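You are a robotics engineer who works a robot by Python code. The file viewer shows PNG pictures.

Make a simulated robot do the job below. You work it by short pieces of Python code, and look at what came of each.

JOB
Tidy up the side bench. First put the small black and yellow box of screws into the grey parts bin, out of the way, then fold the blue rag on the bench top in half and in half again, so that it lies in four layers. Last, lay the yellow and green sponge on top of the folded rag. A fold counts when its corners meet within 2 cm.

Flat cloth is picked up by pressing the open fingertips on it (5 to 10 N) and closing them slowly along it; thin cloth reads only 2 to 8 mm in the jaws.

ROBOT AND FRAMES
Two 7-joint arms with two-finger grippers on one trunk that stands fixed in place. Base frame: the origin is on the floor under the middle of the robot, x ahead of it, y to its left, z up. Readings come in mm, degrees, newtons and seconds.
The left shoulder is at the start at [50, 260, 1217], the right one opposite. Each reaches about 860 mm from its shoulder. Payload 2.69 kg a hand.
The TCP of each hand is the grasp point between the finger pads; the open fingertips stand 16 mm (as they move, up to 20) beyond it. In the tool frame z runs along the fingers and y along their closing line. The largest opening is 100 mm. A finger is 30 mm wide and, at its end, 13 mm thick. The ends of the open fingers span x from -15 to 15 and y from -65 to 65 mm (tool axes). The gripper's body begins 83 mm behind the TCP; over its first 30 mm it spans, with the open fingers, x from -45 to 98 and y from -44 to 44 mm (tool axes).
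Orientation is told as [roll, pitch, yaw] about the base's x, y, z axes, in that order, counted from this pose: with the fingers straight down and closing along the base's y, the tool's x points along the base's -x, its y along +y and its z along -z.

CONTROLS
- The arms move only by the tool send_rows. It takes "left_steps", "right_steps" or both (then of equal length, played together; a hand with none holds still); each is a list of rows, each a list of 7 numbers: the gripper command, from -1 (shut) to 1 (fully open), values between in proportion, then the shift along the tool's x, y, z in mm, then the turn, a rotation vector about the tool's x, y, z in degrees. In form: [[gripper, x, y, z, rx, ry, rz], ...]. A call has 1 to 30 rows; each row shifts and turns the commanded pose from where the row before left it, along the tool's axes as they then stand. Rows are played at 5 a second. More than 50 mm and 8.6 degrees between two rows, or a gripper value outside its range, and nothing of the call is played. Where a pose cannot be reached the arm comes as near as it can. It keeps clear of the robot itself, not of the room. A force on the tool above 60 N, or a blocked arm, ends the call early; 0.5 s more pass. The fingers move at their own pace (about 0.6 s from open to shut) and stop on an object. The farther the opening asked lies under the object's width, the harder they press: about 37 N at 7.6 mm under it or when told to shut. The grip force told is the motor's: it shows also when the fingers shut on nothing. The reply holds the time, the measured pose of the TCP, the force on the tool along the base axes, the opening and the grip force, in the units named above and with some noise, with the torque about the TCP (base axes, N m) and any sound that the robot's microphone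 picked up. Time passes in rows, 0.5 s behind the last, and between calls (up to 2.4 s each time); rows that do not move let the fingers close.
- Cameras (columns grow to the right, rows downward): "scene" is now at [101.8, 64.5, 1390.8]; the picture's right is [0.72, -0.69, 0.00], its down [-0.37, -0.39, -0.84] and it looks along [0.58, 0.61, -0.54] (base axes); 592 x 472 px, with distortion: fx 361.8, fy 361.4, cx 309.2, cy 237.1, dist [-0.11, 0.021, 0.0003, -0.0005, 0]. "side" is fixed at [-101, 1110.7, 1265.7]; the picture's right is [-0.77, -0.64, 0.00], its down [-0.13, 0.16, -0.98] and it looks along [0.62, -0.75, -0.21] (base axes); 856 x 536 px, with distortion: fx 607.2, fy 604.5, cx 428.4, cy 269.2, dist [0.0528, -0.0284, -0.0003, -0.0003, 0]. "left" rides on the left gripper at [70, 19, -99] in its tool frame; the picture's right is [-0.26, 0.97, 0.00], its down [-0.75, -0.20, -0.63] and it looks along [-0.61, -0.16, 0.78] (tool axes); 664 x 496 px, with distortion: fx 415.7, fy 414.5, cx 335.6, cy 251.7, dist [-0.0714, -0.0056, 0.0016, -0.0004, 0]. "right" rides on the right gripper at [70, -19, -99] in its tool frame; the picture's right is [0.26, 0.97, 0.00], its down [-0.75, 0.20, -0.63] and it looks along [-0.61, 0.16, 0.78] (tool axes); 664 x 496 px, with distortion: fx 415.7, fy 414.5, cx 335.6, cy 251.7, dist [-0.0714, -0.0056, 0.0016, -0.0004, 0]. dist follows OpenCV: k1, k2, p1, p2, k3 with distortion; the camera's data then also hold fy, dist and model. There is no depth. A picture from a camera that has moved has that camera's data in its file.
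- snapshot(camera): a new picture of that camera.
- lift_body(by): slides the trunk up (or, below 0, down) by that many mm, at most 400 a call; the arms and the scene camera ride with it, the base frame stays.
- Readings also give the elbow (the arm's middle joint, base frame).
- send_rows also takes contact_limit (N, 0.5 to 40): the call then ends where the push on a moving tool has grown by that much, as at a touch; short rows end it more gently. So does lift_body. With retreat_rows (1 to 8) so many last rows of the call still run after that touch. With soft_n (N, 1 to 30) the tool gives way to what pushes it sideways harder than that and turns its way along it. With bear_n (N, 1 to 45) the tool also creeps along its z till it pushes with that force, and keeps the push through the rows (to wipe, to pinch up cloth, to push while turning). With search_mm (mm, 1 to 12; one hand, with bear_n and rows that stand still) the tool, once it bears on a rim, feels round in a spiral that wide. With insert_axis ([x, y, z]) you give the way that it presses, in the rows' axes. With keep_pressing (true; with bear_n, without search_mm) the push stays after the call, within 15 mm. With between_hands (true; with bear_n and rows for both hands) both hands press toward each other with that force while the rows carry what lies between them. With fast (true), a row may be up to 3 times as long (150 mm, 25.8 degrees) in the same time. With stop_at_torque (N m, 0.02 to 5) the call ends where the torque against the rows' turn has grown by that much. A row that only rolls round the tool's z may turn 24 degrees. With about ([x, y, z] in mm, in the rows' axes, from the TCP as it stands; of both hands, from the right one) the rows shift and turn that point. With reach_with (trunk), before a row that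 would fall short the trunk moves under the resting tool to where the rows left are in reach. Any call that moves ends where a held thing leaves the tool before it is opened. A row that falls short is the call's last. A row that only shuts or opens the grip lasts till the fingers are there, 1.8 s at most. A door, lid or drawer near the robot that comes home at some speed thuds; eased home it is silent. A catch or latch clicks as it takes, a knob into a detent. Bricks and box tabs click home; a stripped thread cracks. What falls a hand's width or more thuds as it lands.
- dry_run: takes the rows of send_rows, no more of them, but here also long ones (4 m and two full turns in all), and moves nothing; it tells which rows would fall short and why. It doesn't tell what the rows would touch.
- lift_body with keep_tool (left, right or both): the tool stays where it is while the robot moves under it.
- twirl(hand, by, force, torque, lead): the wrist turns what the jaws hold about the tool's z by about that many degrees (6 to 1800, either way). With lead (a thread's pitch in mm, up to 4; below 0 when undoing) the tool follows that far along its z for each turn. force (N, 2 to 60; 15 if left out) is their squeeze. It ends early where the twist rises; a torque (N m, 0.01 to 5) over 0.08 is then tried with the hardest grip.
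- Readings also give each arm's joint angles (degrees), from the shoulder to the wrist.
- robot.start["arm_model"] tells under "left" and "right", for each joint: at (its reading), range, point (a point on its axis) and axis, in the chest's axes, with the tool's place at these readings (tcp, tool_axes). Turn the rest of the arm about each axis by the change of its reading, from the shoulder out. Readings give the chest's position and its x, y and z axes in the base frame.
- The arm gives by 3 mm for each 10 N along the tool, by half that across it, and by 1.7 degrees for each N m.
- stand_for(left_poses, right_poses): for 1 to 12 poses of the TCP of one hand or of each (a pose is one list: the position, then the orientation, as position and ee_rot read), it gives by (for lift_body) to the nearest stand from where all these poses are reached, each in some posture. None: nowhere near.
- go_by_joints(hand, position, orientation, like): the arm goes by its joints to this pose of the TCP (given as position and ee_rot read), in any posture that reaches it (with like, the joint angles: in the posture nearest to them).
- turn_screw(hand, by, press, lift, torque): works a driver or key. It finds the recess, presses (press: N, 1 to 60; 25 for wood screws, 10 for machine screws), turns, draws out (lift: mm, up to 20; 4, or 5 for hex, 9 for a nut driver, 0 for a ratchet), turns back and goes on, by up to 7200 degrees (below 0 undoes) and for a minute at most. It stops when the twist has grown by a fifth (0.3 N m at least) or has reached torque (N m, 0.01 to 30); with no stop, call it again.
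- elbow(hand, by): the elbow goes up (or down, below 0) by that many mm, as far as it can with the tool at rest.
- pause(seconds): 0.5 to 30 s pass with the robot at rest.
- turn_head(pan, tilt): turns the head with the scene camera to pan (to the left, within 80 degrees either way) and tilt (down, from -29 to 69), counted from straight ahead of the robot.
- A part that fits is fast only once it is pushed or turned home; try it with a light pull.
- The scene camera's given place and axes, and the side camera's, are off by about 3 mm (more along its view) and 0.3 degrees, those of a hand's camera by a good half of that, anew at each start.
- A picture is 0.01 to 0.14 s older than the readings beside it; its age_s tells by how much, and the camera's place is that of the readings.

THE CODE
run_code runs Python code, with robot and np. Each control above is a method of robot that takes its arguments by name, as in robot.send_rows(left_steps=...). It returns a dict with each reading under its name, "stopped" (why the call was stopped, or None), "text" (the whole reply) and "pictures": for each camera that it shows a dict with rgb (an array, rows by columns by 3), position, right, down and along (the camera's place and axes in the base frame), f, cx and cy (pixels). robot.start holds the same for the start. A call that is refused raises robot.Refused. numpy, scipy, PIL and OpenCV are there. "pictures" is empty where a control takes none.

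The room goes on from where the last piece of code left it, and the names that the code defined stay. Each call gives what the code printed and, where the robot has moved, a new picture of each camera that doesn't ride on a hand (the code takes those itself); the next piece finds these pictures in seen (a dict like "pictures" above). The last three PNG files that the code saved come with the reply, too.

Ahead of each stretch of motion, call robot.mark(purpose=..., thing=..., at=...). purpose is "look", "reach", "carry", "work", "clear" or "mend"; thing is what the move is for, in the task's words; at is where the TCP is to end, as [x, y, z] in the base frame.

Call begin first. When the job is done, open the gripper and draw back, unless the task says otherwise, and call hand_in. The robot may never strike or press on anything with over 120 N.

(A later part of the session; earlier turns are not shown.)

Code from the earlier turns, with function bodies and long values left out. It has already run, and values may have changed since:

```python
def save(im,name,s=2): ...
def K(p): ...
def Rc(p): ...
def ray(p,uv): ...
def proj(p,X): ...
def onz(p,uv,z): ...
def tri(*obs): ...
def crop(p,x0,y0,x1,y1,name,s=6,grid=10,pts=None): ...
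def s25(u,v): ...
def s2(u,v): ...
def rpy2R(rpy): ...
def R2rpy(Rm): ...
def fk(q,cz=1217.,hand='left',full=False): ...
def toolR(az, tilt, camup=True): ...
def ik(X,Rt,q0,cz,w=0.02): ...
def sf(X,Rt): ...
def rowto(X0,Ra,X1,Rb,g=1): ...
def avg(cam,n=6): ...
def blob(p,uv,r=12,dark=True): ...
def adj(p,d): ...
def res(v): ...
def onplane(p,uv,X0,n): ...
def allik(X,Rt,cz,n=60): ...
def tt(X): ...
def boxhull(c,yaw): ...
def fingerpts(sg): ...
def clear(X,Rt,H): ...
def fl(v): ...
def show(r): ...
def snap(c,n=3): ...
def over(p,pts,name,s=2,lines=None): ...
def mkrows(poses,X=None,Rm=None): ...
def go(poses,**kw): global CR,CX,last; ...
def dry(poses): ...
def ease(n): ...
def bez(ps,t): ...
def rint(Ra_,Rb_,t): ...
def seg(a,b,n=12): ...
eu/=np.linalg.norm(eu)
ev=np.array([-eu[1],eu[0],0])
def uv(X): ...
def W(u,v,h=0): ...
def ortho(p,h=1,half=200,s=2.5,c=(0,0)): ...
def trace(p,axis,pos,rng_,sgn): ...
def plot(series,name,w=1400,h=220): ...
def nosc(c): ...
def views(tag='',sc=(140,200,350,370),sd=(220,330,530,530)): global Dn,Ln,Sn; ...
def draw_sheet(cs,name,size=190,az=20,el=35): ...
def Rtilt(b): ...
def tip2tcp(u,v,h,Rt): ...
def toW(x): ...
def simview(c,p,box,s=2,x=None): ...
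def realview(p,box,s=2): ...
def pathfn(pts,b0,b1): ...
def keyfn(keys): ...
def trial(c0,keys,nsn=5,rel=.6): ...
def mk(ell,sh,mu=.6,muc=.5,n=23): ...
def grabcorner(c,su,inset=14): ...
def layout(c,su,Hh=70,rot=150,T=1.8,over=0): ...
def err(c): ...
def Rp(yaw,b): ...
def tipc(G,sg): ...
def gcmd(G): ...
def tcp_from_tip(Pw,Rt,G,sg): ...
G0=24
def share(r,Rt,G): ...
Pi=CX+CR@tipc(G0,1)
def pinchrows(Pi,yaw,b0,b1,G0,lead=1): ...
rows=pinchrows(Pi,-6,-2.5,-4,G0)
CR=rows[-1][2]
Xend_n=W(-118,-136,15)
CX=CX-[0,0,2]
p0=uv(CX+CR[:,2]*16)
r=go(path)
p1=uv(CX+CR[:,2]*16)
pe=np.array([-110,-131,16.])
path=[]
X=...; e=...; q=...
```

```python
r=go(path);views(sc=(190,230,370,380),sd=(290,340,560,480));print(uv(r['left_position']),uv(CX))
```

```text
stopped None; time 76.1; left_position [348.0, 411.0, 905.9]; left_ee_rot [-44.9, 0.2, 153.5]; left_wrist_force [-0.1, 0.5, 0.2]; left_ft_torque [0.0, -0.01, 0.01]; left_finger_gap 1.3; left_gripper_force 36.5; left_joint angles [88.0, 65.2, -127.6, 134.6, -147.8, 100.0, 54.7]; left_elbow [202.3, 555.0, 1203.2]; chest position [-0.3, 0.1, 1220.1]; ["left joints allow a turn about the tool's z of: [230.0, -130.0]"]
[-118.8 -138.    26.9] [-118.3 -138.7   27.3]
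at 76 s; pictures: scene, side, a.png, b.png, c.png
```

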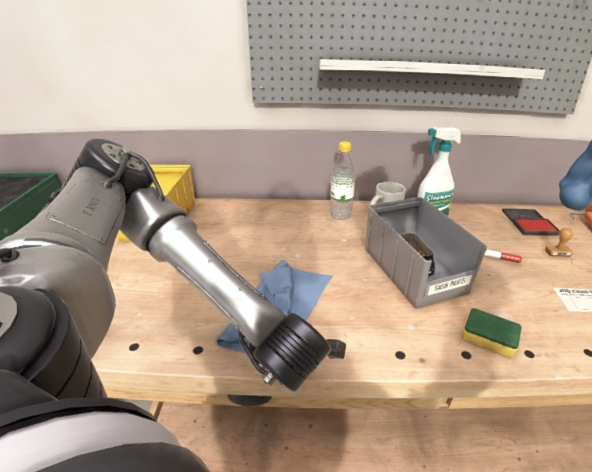

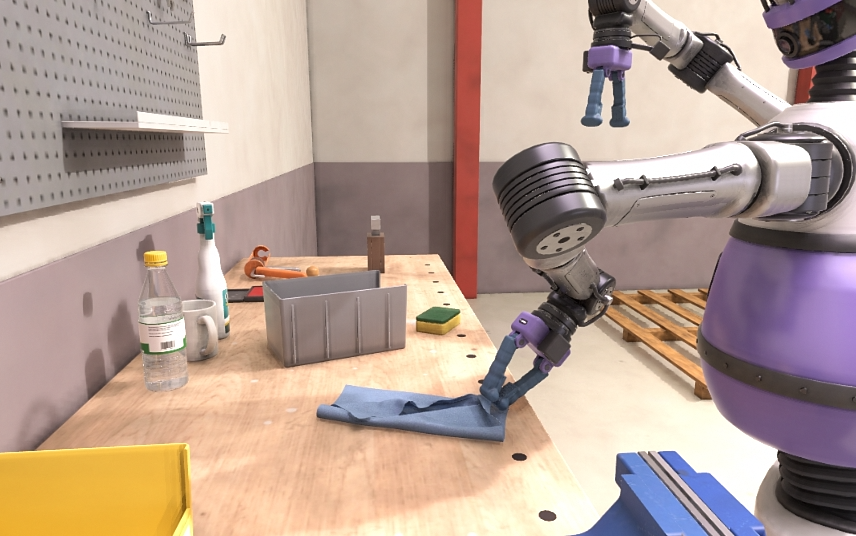

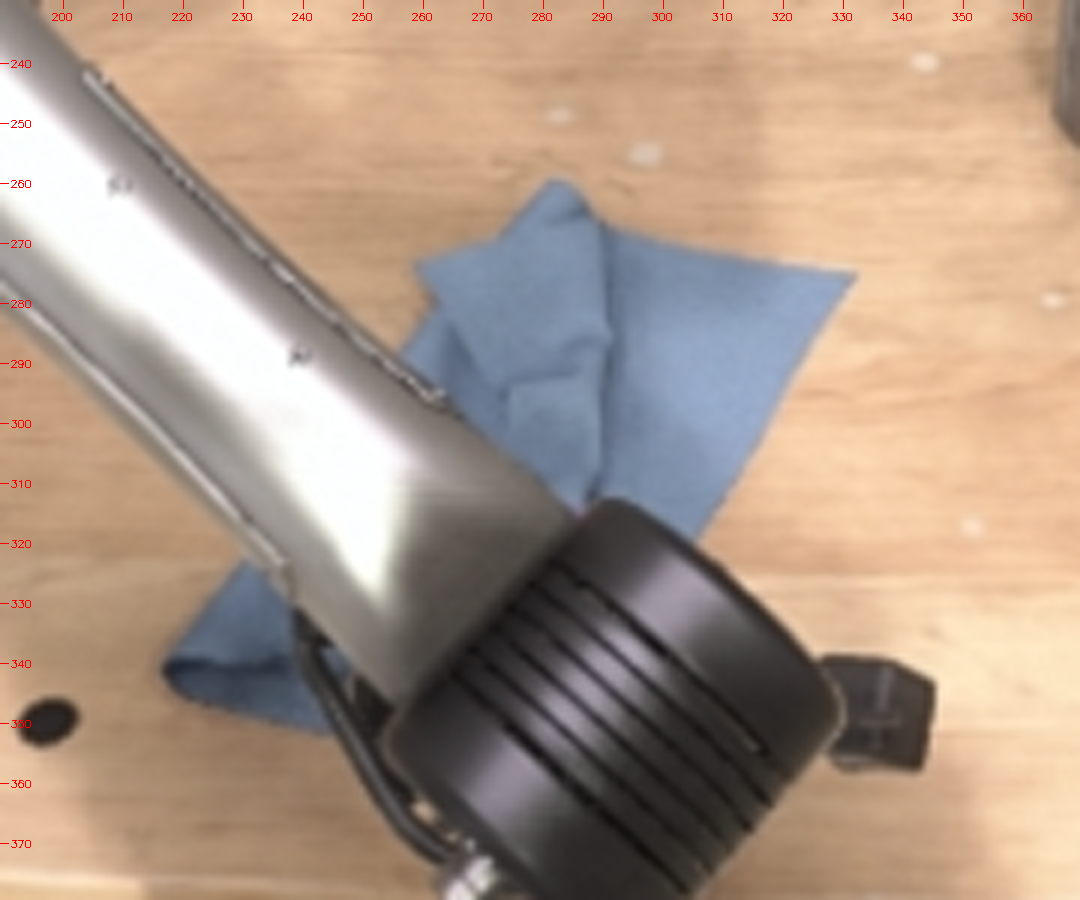

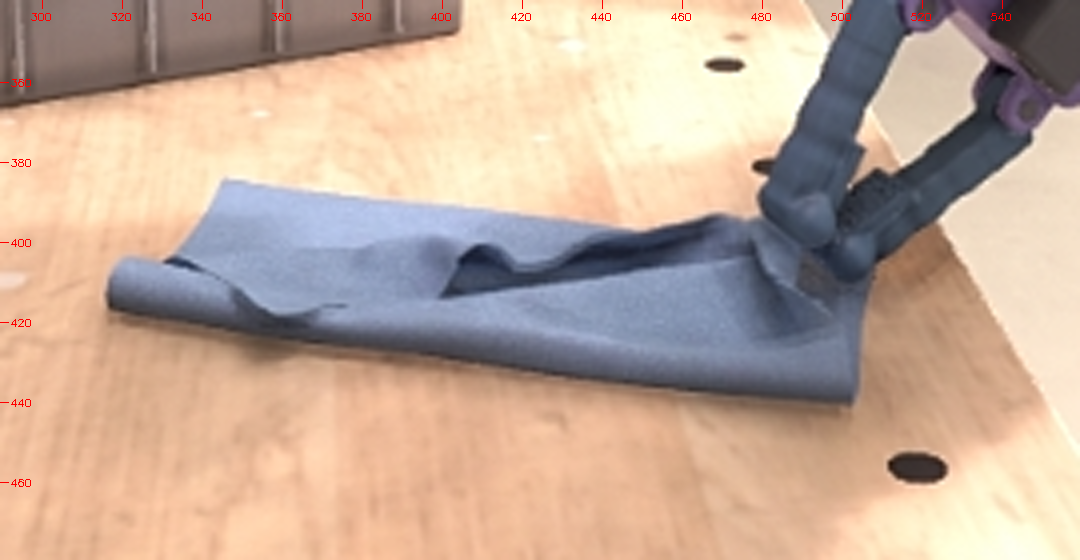

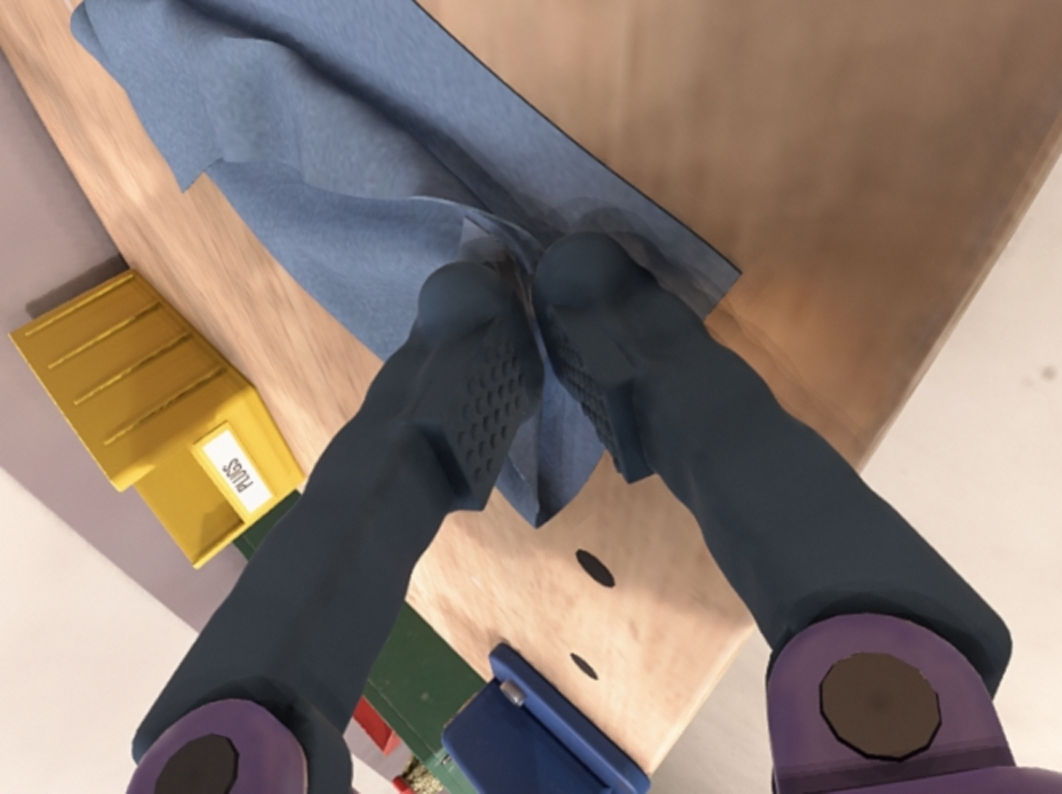

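```python
print('N',uv(onz(Ln,(742/1.6,272/1.6),880)),'Rr',uv(tri((Sn,(332.3,275)),(Dn,(345.5,384.3)))[0]))
X,e=tri((Sn,(258.5,273)),(Ln,(184/1.6,193/1.6)));print('F tip',uv(X),e,proj(Dn,X))
X,e=tri((Sn,(216.5,341)),(Dn,(503.5,436)),(Ln,(537/1.6,528/1.6)));print('fold near end',uv(X),e)
X,e=tri((Sn,(281,259.5)),(Dn,(317,408)),(Ln,(72/1.6,22/1.6)));print('fold far end',uv(X),e)
print('fold base',[uv(onz(Dn,p,882)) for p in [(502,440.5),(440,433),(400,429),(318,417)]])
crop(Dn,440,365,530,445,'a.png',12);crop(Ln,230,90,480,350,'b.png',4)
X,e=tri((Dn,(477.5,403.5)),(Ln,(466/1.6,215/1.6)));print('tip',uv(X),e,CR.T@(X-np.array(last['left_position'])))
```

```text
N [-131.6 -163.4    1. ] Rr [ 129.7 -146.9    0.8]
F tip [40.  -9.1 21.9] [0.2, 0.2] [[359.1 416.4]]
fold near end [-149.2  -37.9   12.8] [2.3, 1.9, 3.7]
fold far end [114.8 -27.5  16.1] [4.2, 1.5, 5.0]
fold base [array([-147.9,  -41.2,    3. ]), array([-65.8, -34.4,   3. ]), array([-11.3, -27.8,   3. ]), array([111.1, -24.8,   3. ])]
tip [ -87.7 -130.9   10.2] [5.3, 5.3] [16.1 -7.7 31.4]
at 76 s; pictures: a.png, b.png
```

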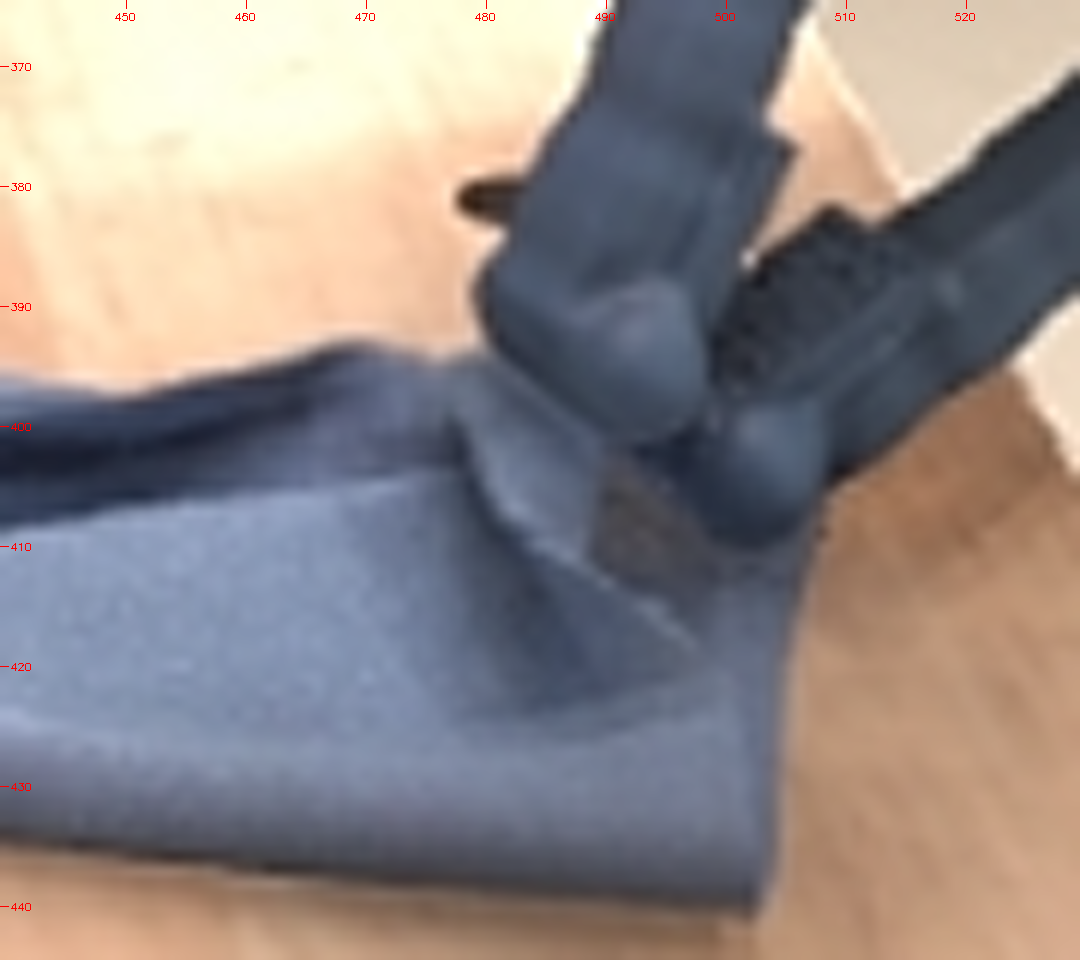

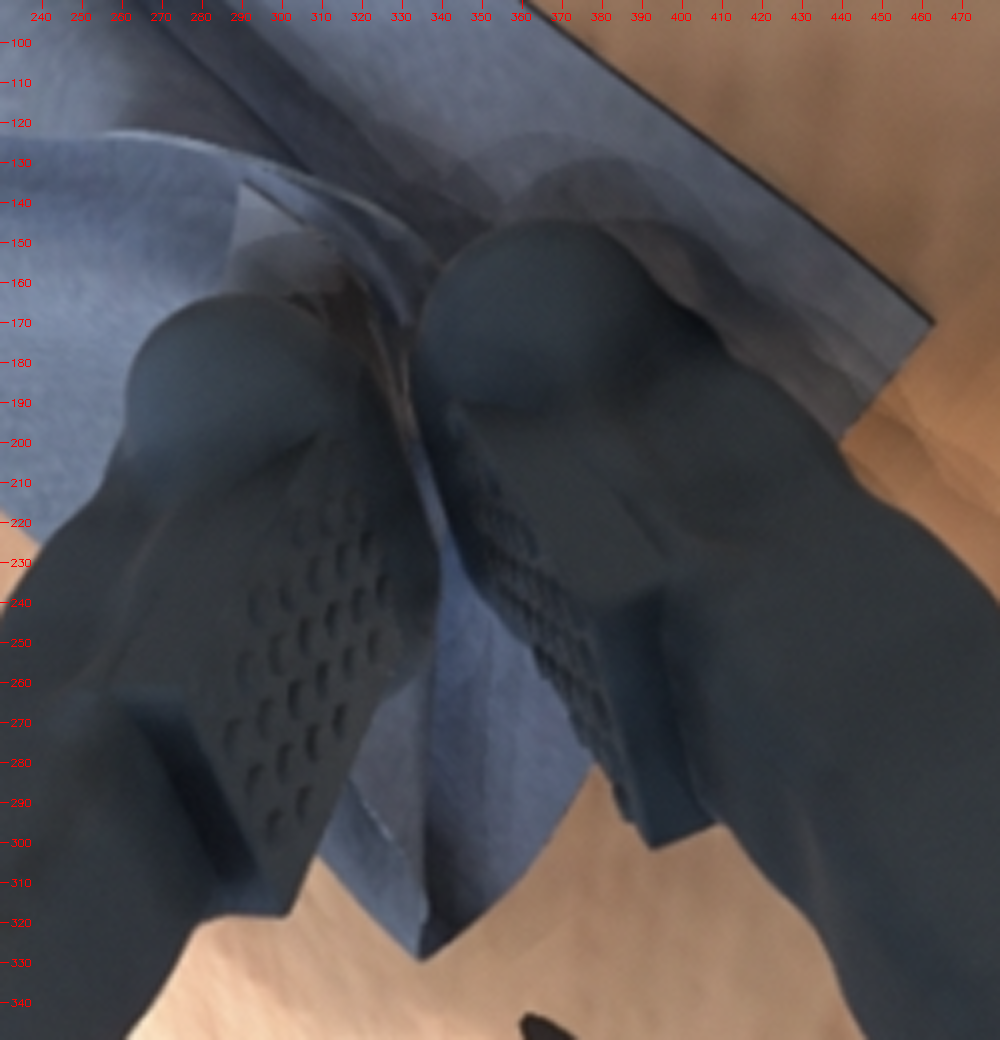

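```python
Rt=CR;X1=CX+eu*(-5)+ev*(-7)+[0,0,4]
Xe=X1-Rt[:,2]*28+[0,0,30]
robot.mark(purpose='clear',thing='blue rag (near corner)',at=fl(Xe))
path=[(-1,CX+(X1-CX)*t,Rt) for t in ease(3)]+[(-0.85,X1,Rt),(-0.7,X1,Rt),(-0.7,X1,Rt)]+[(-0.7,bez([X1,X1-Rt[:,2]*24,Xe],t),Rt) for t in ease(6)]
r=go(path);views(sc=(190,230,370,380),sd=(290,340,560,480));print(uv(r['left_position']),uv(CX))
```

```text
stopped None; time 79.7; left_position [336.7, 386.2, 960.7]; left_ee_rot [-44.7, 0.2, 153.5]; left_wrist_force [-0.5, 0.2, 1.2]; left_ft_torque [-0.02, -0.01, 0.04]; left_finger_gap 14.6; left_gripper_force 0.0; left_joint angles [92.2, 64.7, -121.8, 142.0, -139.4, 108.4, 54.6]; left_elbow [205.8, 552.0, 1216.4]; chest position [-0.4, 0.1, 1220.1]; ["left joints allow a turn about the tool's z of: [230.0, -120.0]"]
[-138.1 -157.3   81.7] [-137.8 -159.2   81.1]
at 80 s; pictures: scene, side, a.png, b.png, c.png
```

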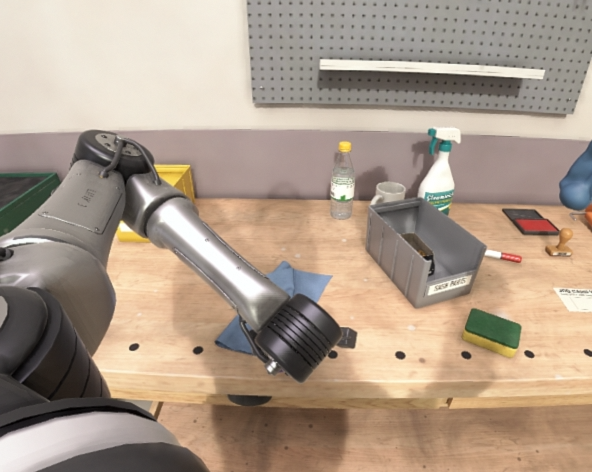

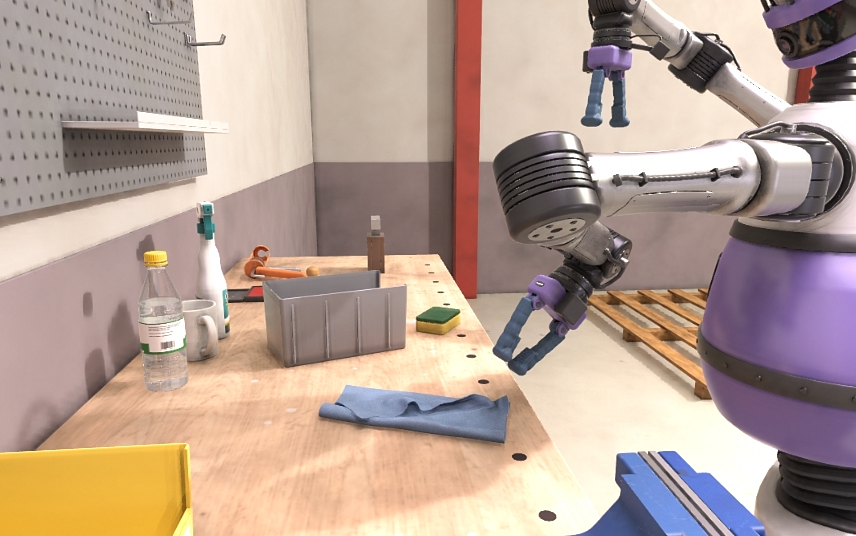

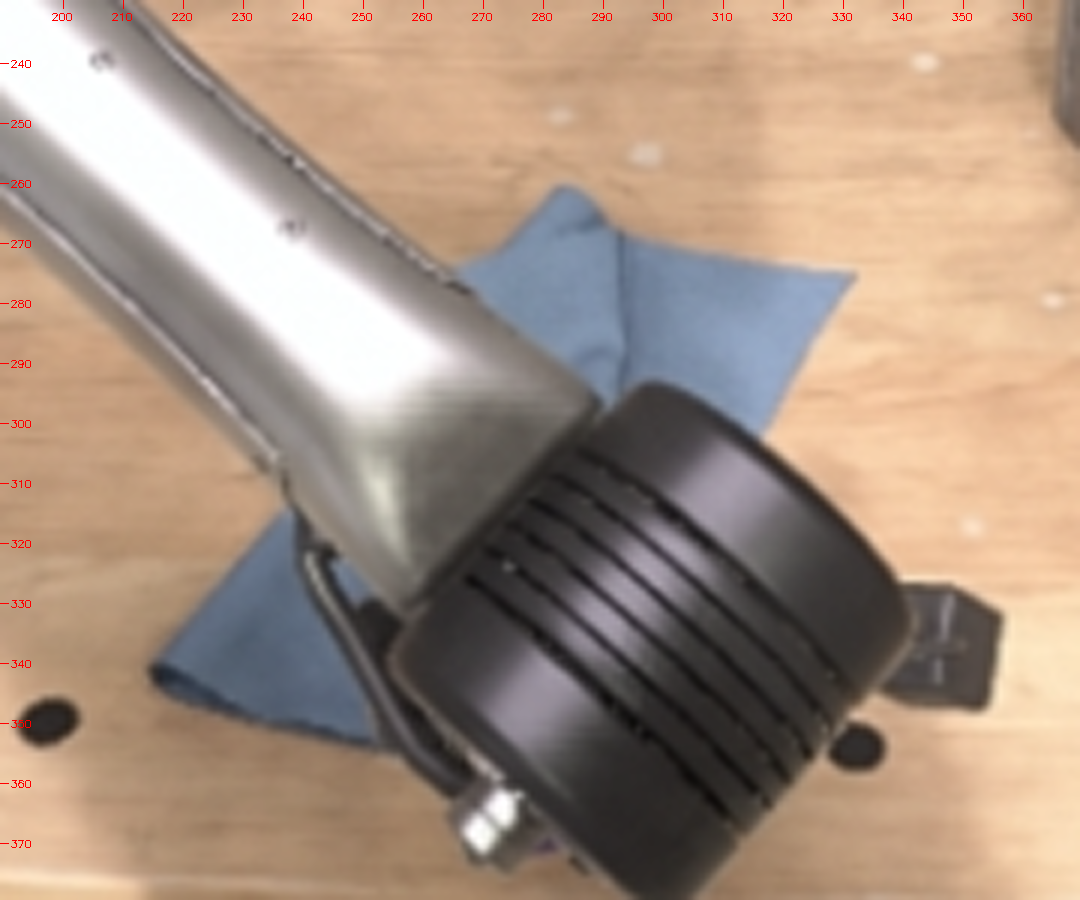

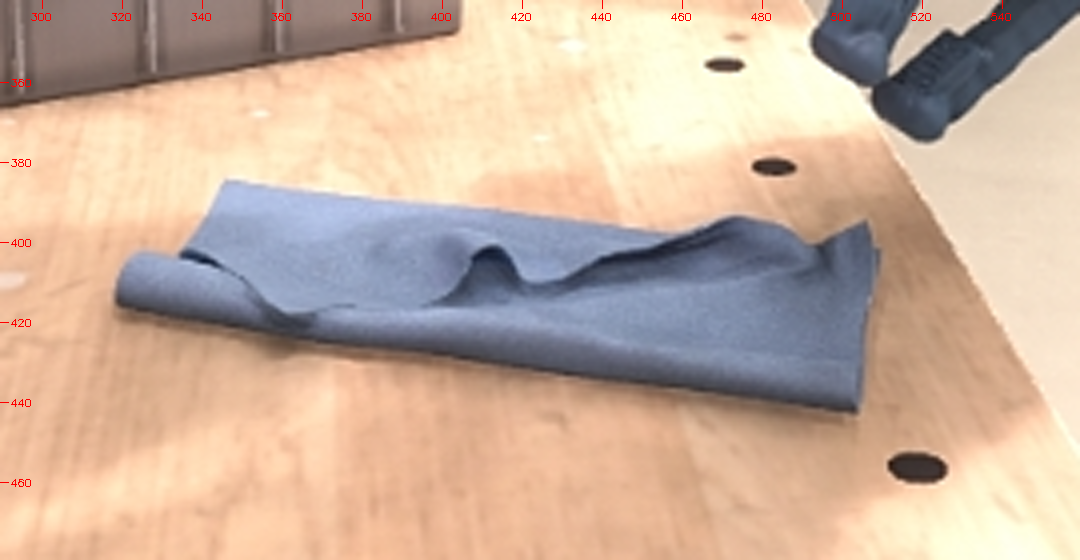

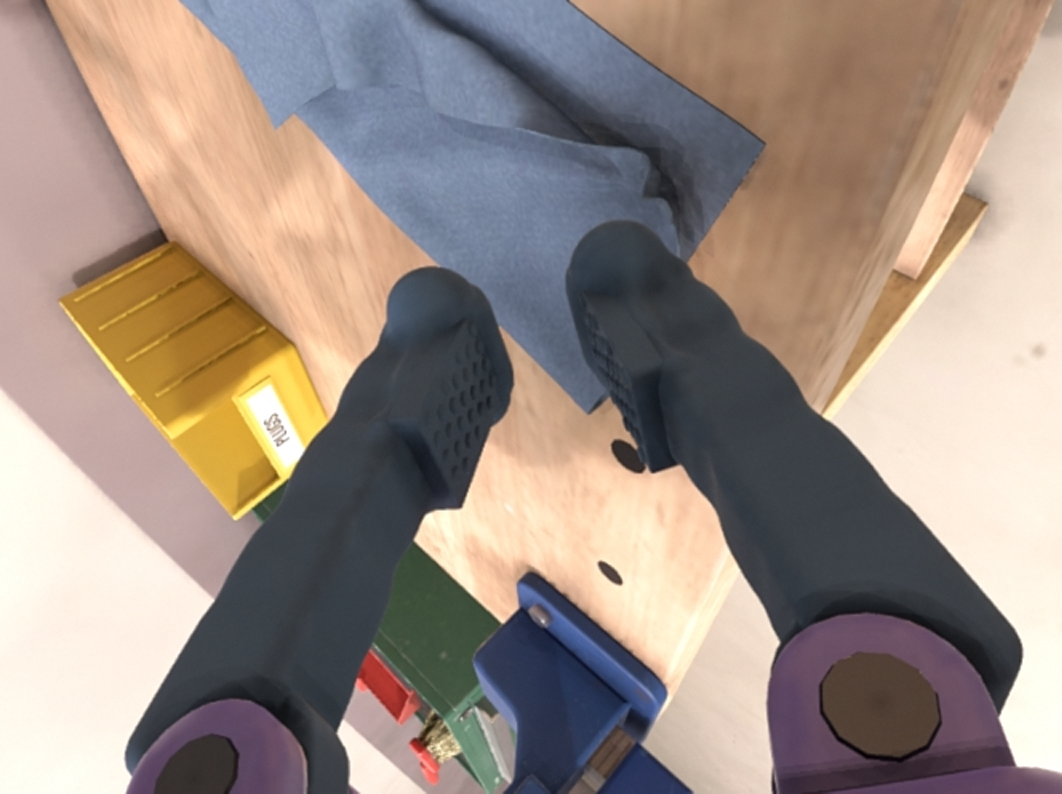

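```python
S15,D15,L15=Sn,Dn,Ln
crop(Ln,330,60,500,190,'b.png',6);crop(Dn,440,380,530,450,'a.png',12);crop(Dn,310,380,430,435,'c.png',10)
X,e=tri((Dn,(509.3,401.3)),(Ln,(766/1.6,144/1.6)));print('N',uv(X),e)
X,e=tri((Dn,(506,394.3)),(Ln,(674/1.6,199/1.6)));print('Lf tip',uv(X),e)
X,e=tri((Dn,(475,393.3)),(Ln,(648/1.6,154/1.6)));print('edge hump',uv(X),e)
X,e=tri((Dn,(361.5,418.5)),(Ln,(276/1.6,129/1.6)));print('F tip',uv(X),e)
print('Rr',uv(tri((Sn,(332.3,275)),(Dn,(345.7,384.3)))[0]))
X,e=tri((Sn,(214.3,341.5)),(Dn,(504.3,440)),(Ln,(590/1.6,413/1.6)));print('fold near end',uv(X),e)
print('fold base',[uv(onz(Dn,p,882)) for p in [(504,442.7),(440,434),(400,429),(320,416)]])
```

```text
N [-132.8 -165.     2.1] [0.5, 0.5]
Lf tip [-128.7 -149.9   19.6] [1.3, 1.3]
edge hump [ -99.  -141.9   13.2] [14.3, 14.3]
F tip [ 38.5 -12.3  18.5] [0.9, 0.9]
Rr [ 129.5 -147.     0.9]
fold near end [-151.5  -33.5    9.8] [1.9, 1.6, 2.5]
fold base [array([-151.5,  -36.3,    3. ]), array([-66.6, -31.8,   3. ]), array([-11.3, -27.8,   3. ]), array([110. , -28.4,   3. ])]
at 80 s; pictures: b.png, a.png, c.png
```

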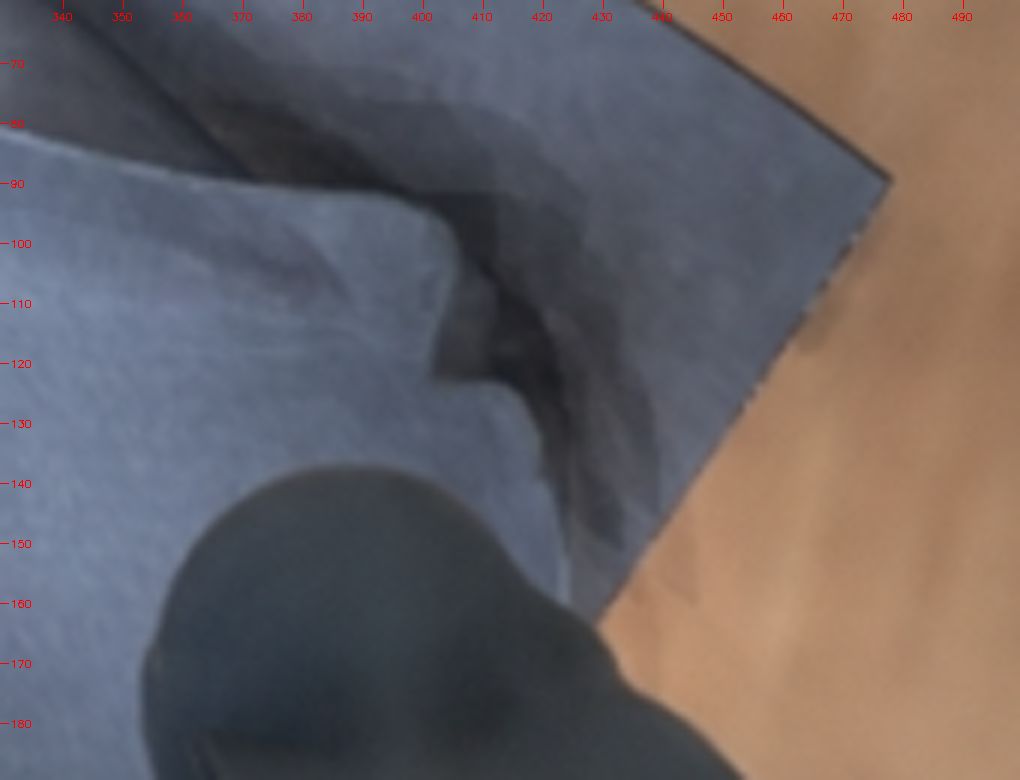

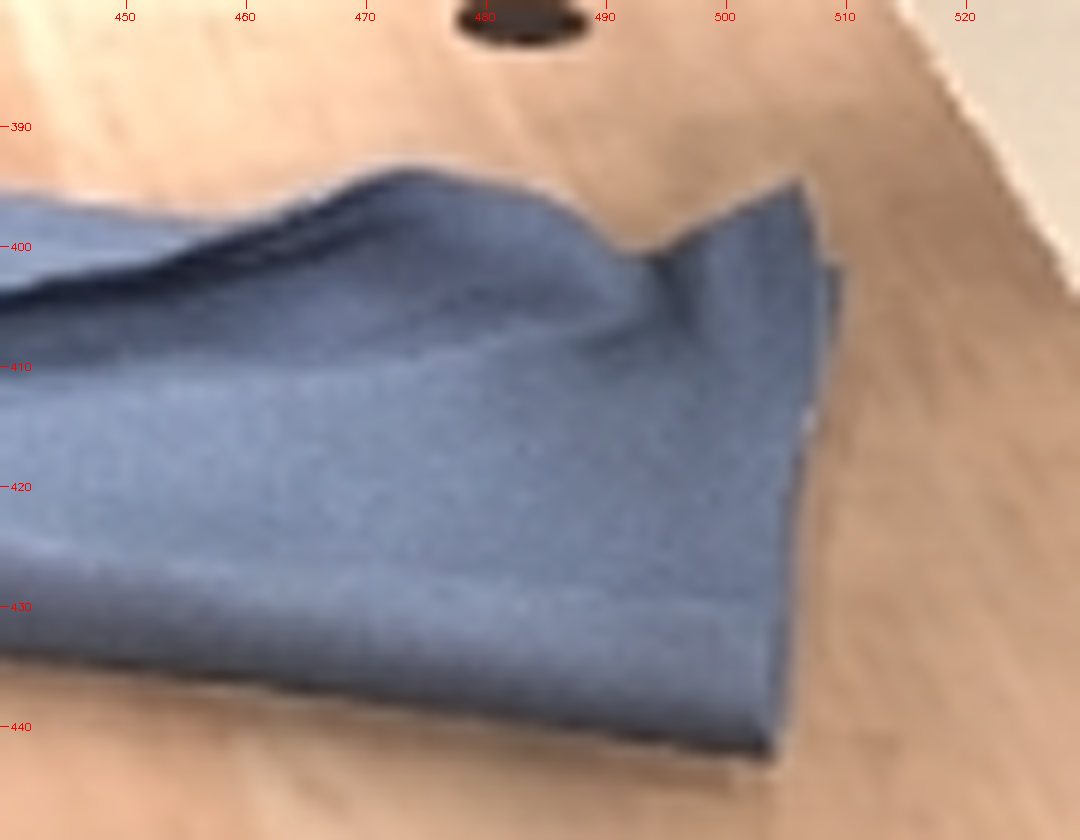

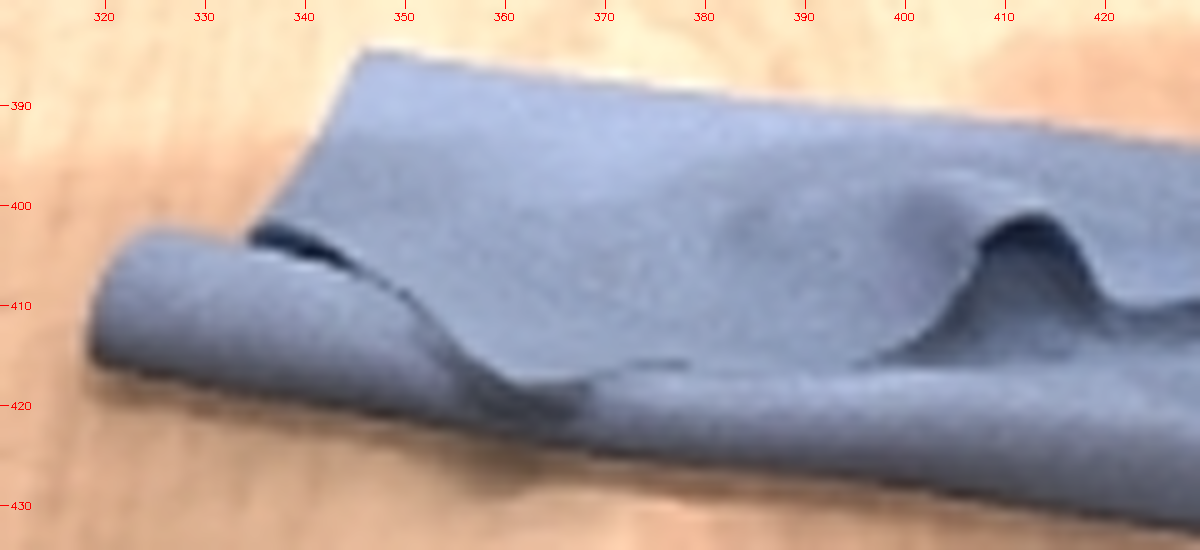

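```python
print([uv(onz(S15,p,899)) for p in [(283,268),(275,272)]])
CX=np.array(last['left_position'])
Gf=20;yf=15;Rf=Rp(yf,-55)
df=np.array([np.sin(np.radians(yf)),-np.cos(np.radians(yf)),0])   # in rag axes
tipF=np.array([38.5,-12.3,0])
Plow=W(*(tipF+df*6)[:2],11.5)
Xf=tcp_from_tip(Plow,Rf,Gf,-1)
dW=eu*df[0]+ev*df[1]
Xa=Xf-dW*32+[0,0,10]
print(uv(Xf),uv(Xf+Rf@tipc(Gf,1)),'body corner h',uv(Xf+Rf@np.array([0,-44,-83]))[2],'pivot',uv(Xf+Rf@np.array([0,-44,-70]))[2])
path=[(gcmd(14.6+(Gf-14.6)*(t>0.3)),bez([CX,CX+[20,70,25],Xa-dW*25+[0,0,75],Xa],t),rint(CR,Rf,t)) for t in ease(23)]
dry(path+[(gcmd(Gf),Xf,Rf)])
q=np.array(last['left_joint angles'])
for i,(g_,X,Rt) in enumerate(path+[(0,Xf,Rf)]):
    q,e=ik(X,Rt,q,1220,w=0.05)
    if i%3==2: print(uv(X),q.round(0),round(e,1),fk(q,1220,full=True)[2][[3,5]].round(0).tolist())
```

```text
[array([ 81.4, -47.1,  20. ]), array([ 61. , -38.4,  20. ])]
[ 40.4 -19.5  32.5] [ 45.4 -38.   41. ] body corner h 44.03766373249573 pivot 36.581170059932106
every row is in reach
[-131.5 -148.6   85.1] [  94.   70. -120.  142. -138.  104.   52.] 0.0 [[178.0, 565.0, 1220.0], [279.0, 277.0, 1119.0]]
[-110.5 -122.3   92.8] [  99.   84. -116.  138. -130.   91.   42.] 0.0 [[103.0, 586.0, 1219.0], [296.0, 340.0, 1149.0]]
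[-74.8 -80.6  99.4] [ 103.   96. -112.  126. -113.   78.   28.] 0.0 [[36.0, 590.0, 1209.0], [319.0, 443.0, 1174.0]]
[-32.1 -34.6  98.7] [ 106.   99. -112.  107.  -89.   69.   13.] 0.0 [[20.0, 589.0, 1203.0], [338.0, 562.0, 1174.0]]
[ 4.3 -0.2 86.8] [ 107.   95. -118.   85.  -62.   65.   -2.] 0.0 [[42.0, 590.0, 1208.0], [348.0, 662.0, 1142.0]]
[25.1 13.6 66.1] [ 100.   88. -125.   68.  -31.   65.  -16.] 0.0 [[80.0, 589.0, 1214.0], [346.0, 720.0, 1092.0]]
[31.6 12.8 47.2] [  90.   83. -127.   59.   -9.   68.  -24.] 0.0 [[109.0, 585.0, 1208.0], [341.0, 739.0, 1049.0]]
[ 40.4 -19.5  32.5] [  87.   80. -127.   61.   -4.   64.  -25.] 0.0 [[125.0, 582.0, 1204.0], [358.0, 714.0, 1029.0]]
at 80 s; pictures: scene, side
```

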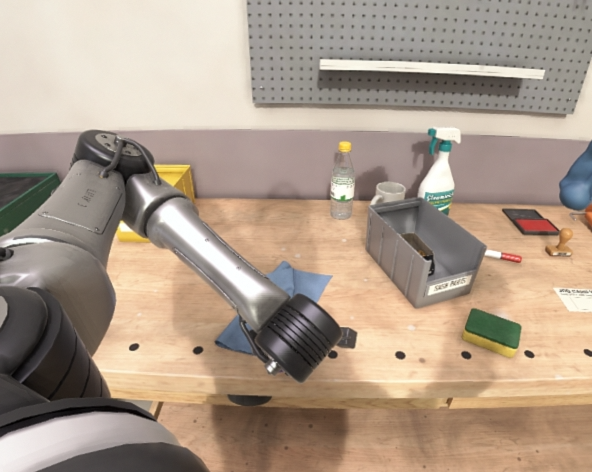

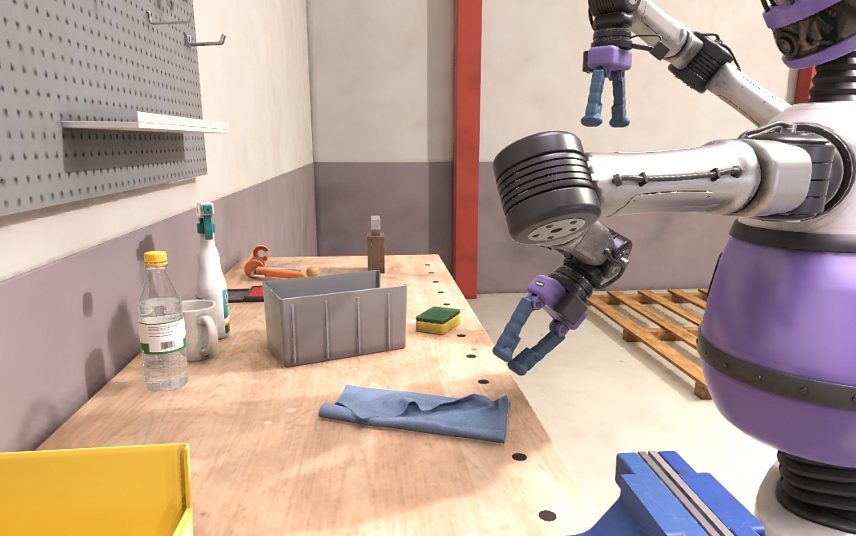

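```python
Rf=Rp(yf,-62);Xf=tcp_from_tip(Plow,Rf,Gf,-1);Xa=Xf-dW*30+[0,0,8]
robot.mark(purpose='reach',thing='blue rag (far corner)',at=fl(Xf))
path=[(gcmd(14.6+(Gf-14.6)*(t>0.3)),bez([CX,CX+[20,70,25],Xa-dW*25+[0,0,75],Xa],t),rint(CR,Rf,t)) for t in ease(24)]
r=go(path);views(sc=(190,230,370,380),sd=(290,340,560,480));print(uv(r['left_position']),uv(CX))
Rr_=snap('right',2);save(Rr_['rgb'][0:330,400:664],'b.png',3)
```

```text
stopped None; time 85.0; left_position [437.1, 601.9, 918.8]; left_ee_rot [61.8, 0.2, -144.6]; left_wrist_force [0.1, -0.3, -0.1]; left_ft_torque [0.0, 0.03, 0.0]; left_finger_gap 19.6; left_gripper_force 0.1; left_joint angles [81.2, 78.7, -127.4, 52.4, 7.2, 74.3, -33.0]; left_elbow [128.3, 581.7, 1194.9]; chest position [-0.0, -0.2, 1218.5]; ["left joints allow a turn about the tool's z of: [140.0, -210.0]"]
[31.5  9.6 39.8] [32.  12.  40.5]
at 85 s; pictures: scene, side, a.png, c.png, b.png
```

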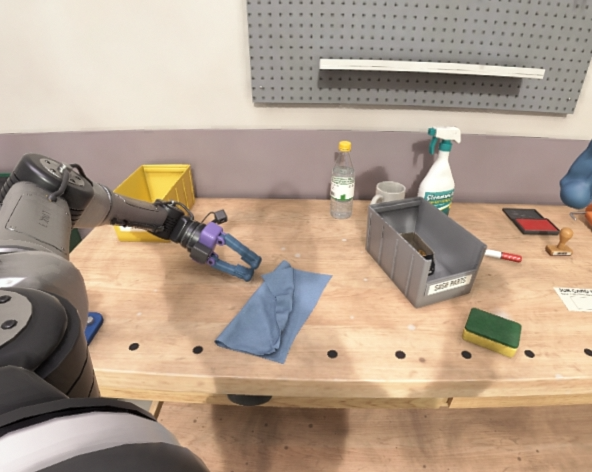

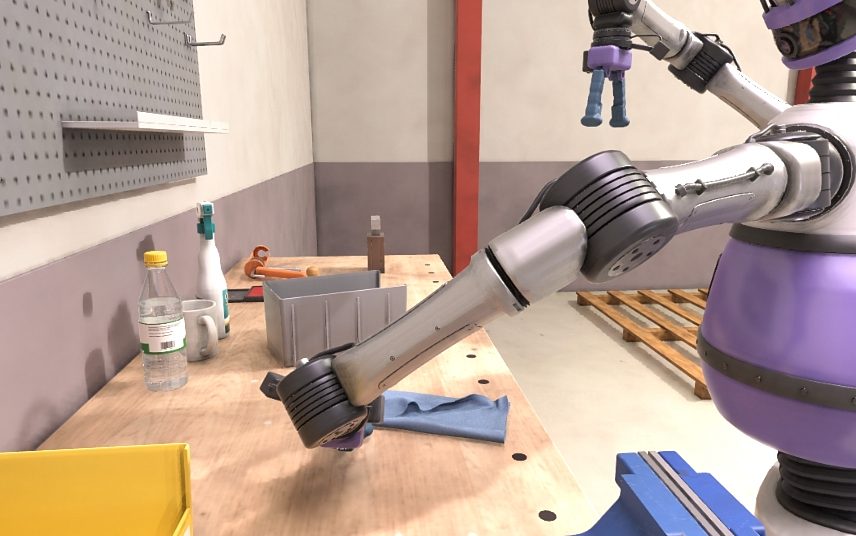

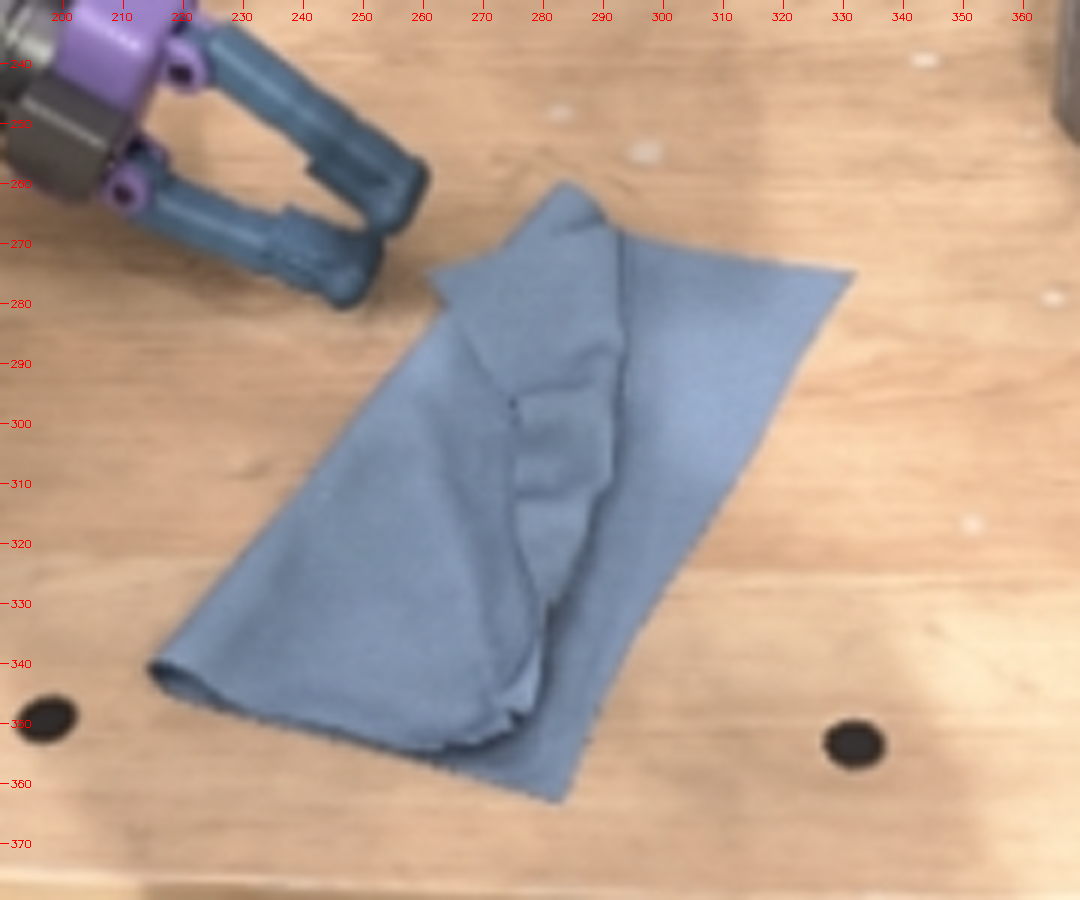

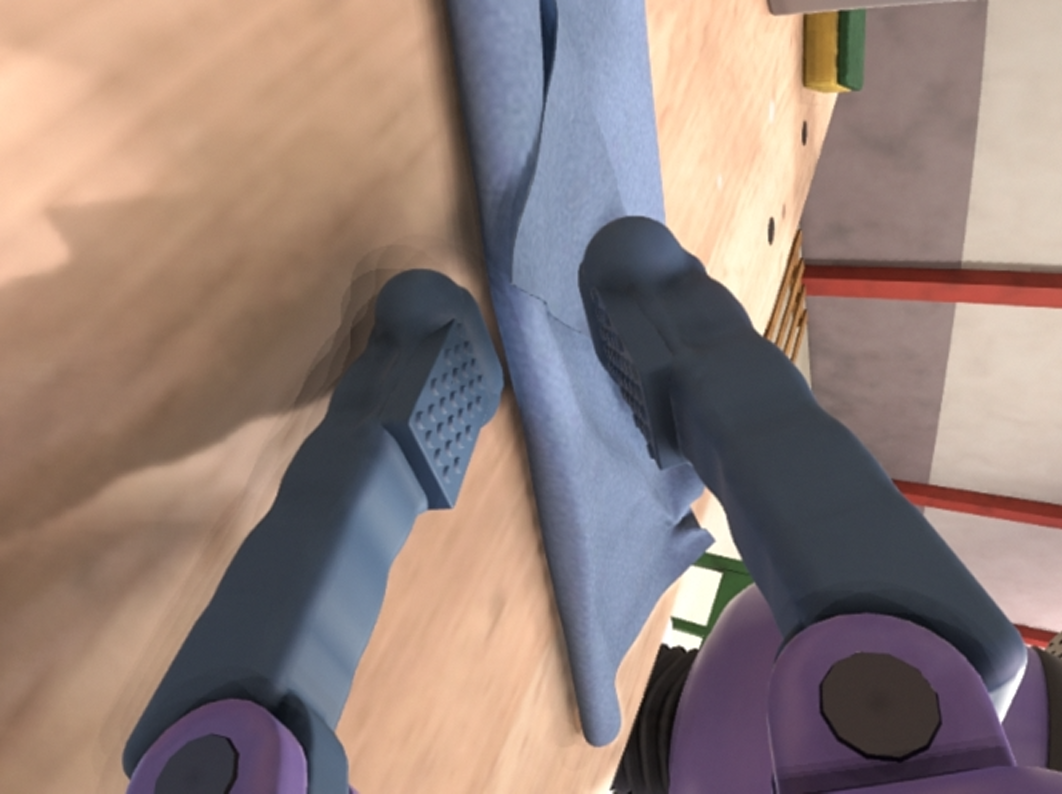

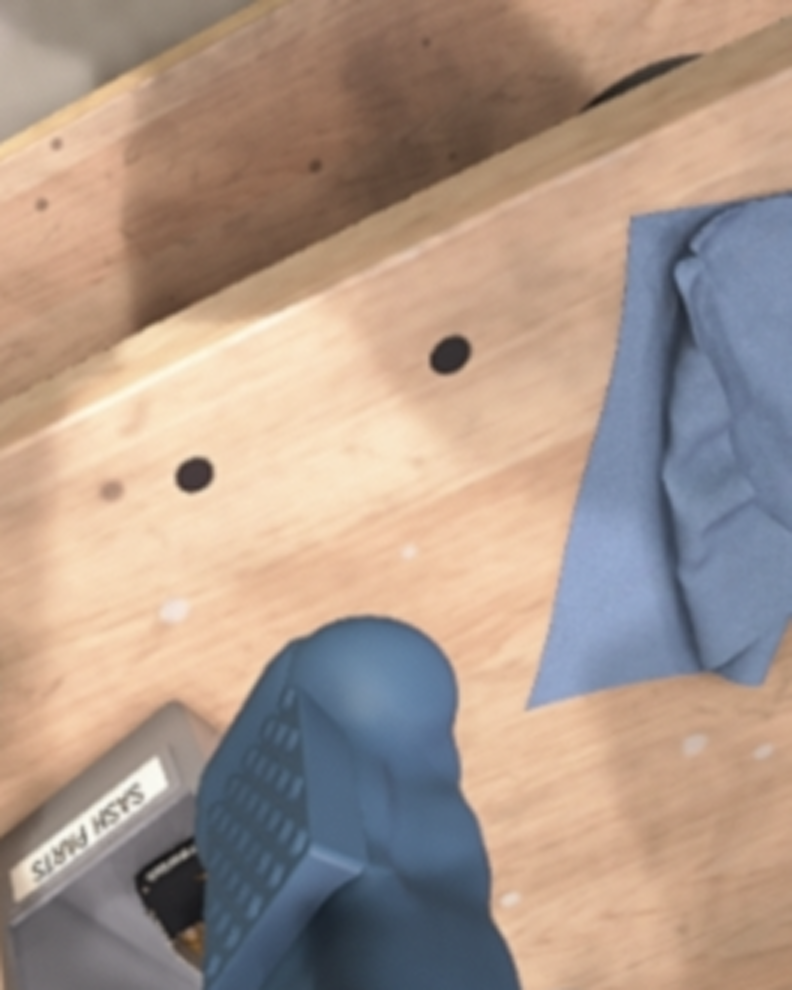

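```python
X,e=tri((Sn,(260.3,274.7)),(Ln,(513/1.6,283/1.6)),(D15,(361.5,418.5)));print('F tip',uv(X),e)
tipF=uv(X)
print('edges',[uv(onz(Sn,p,899)) for p in [(272,271.5),(270,290)]])
Plow=W(*(tipF+df*9)[:2],11.5);Xf=tcp_from_tip(Plow,Rf,Gf,-1)
CX=np.array(last['left_position'])
path=[(gcmd(Gf),bez([CX,Xf-dW*20,Xf],t),Rf) for t in ease(7)]
r=go(path);views(sc=(220,235,320,315),sd=(290,340,560,480));print(uv(r['left_position']),uv(CX))
```

```text
F tip [ 39.2 -13.6  17.3] [0.8, 0.2, 0.7]
edges [array([ 58.6, -32.2,  20. ]), array([  3.6, -60.1,  20. ])]
stopped None; time 86.7; left_position [456.4, 577.2, 911.1]; left_ee_rot [61.8, 0.2, -144.6]; left_wrist_force [0.2, -1.4, -0.4]; left_ft_torque [0.01, -0.01, 0.0]; left_finger_gap 19.6; left_gripper_force 0.0; left_joint angles [81.1, 77.3, -126.3, 55.9, 7.0, 69.5, -32.3]; left_elbow [133.7, 578.4, 1192.5]; chest position [-0.0, -0.2, 1218.5]; ["left joints allow a turn about the tool's z of: [140.0, -210.0]"]
[ 41.  -20.3  32.1] [ 41.2 -21.2  32.5]
at 87 s; pictures: scene, side, a.png, b.png, c.png
```

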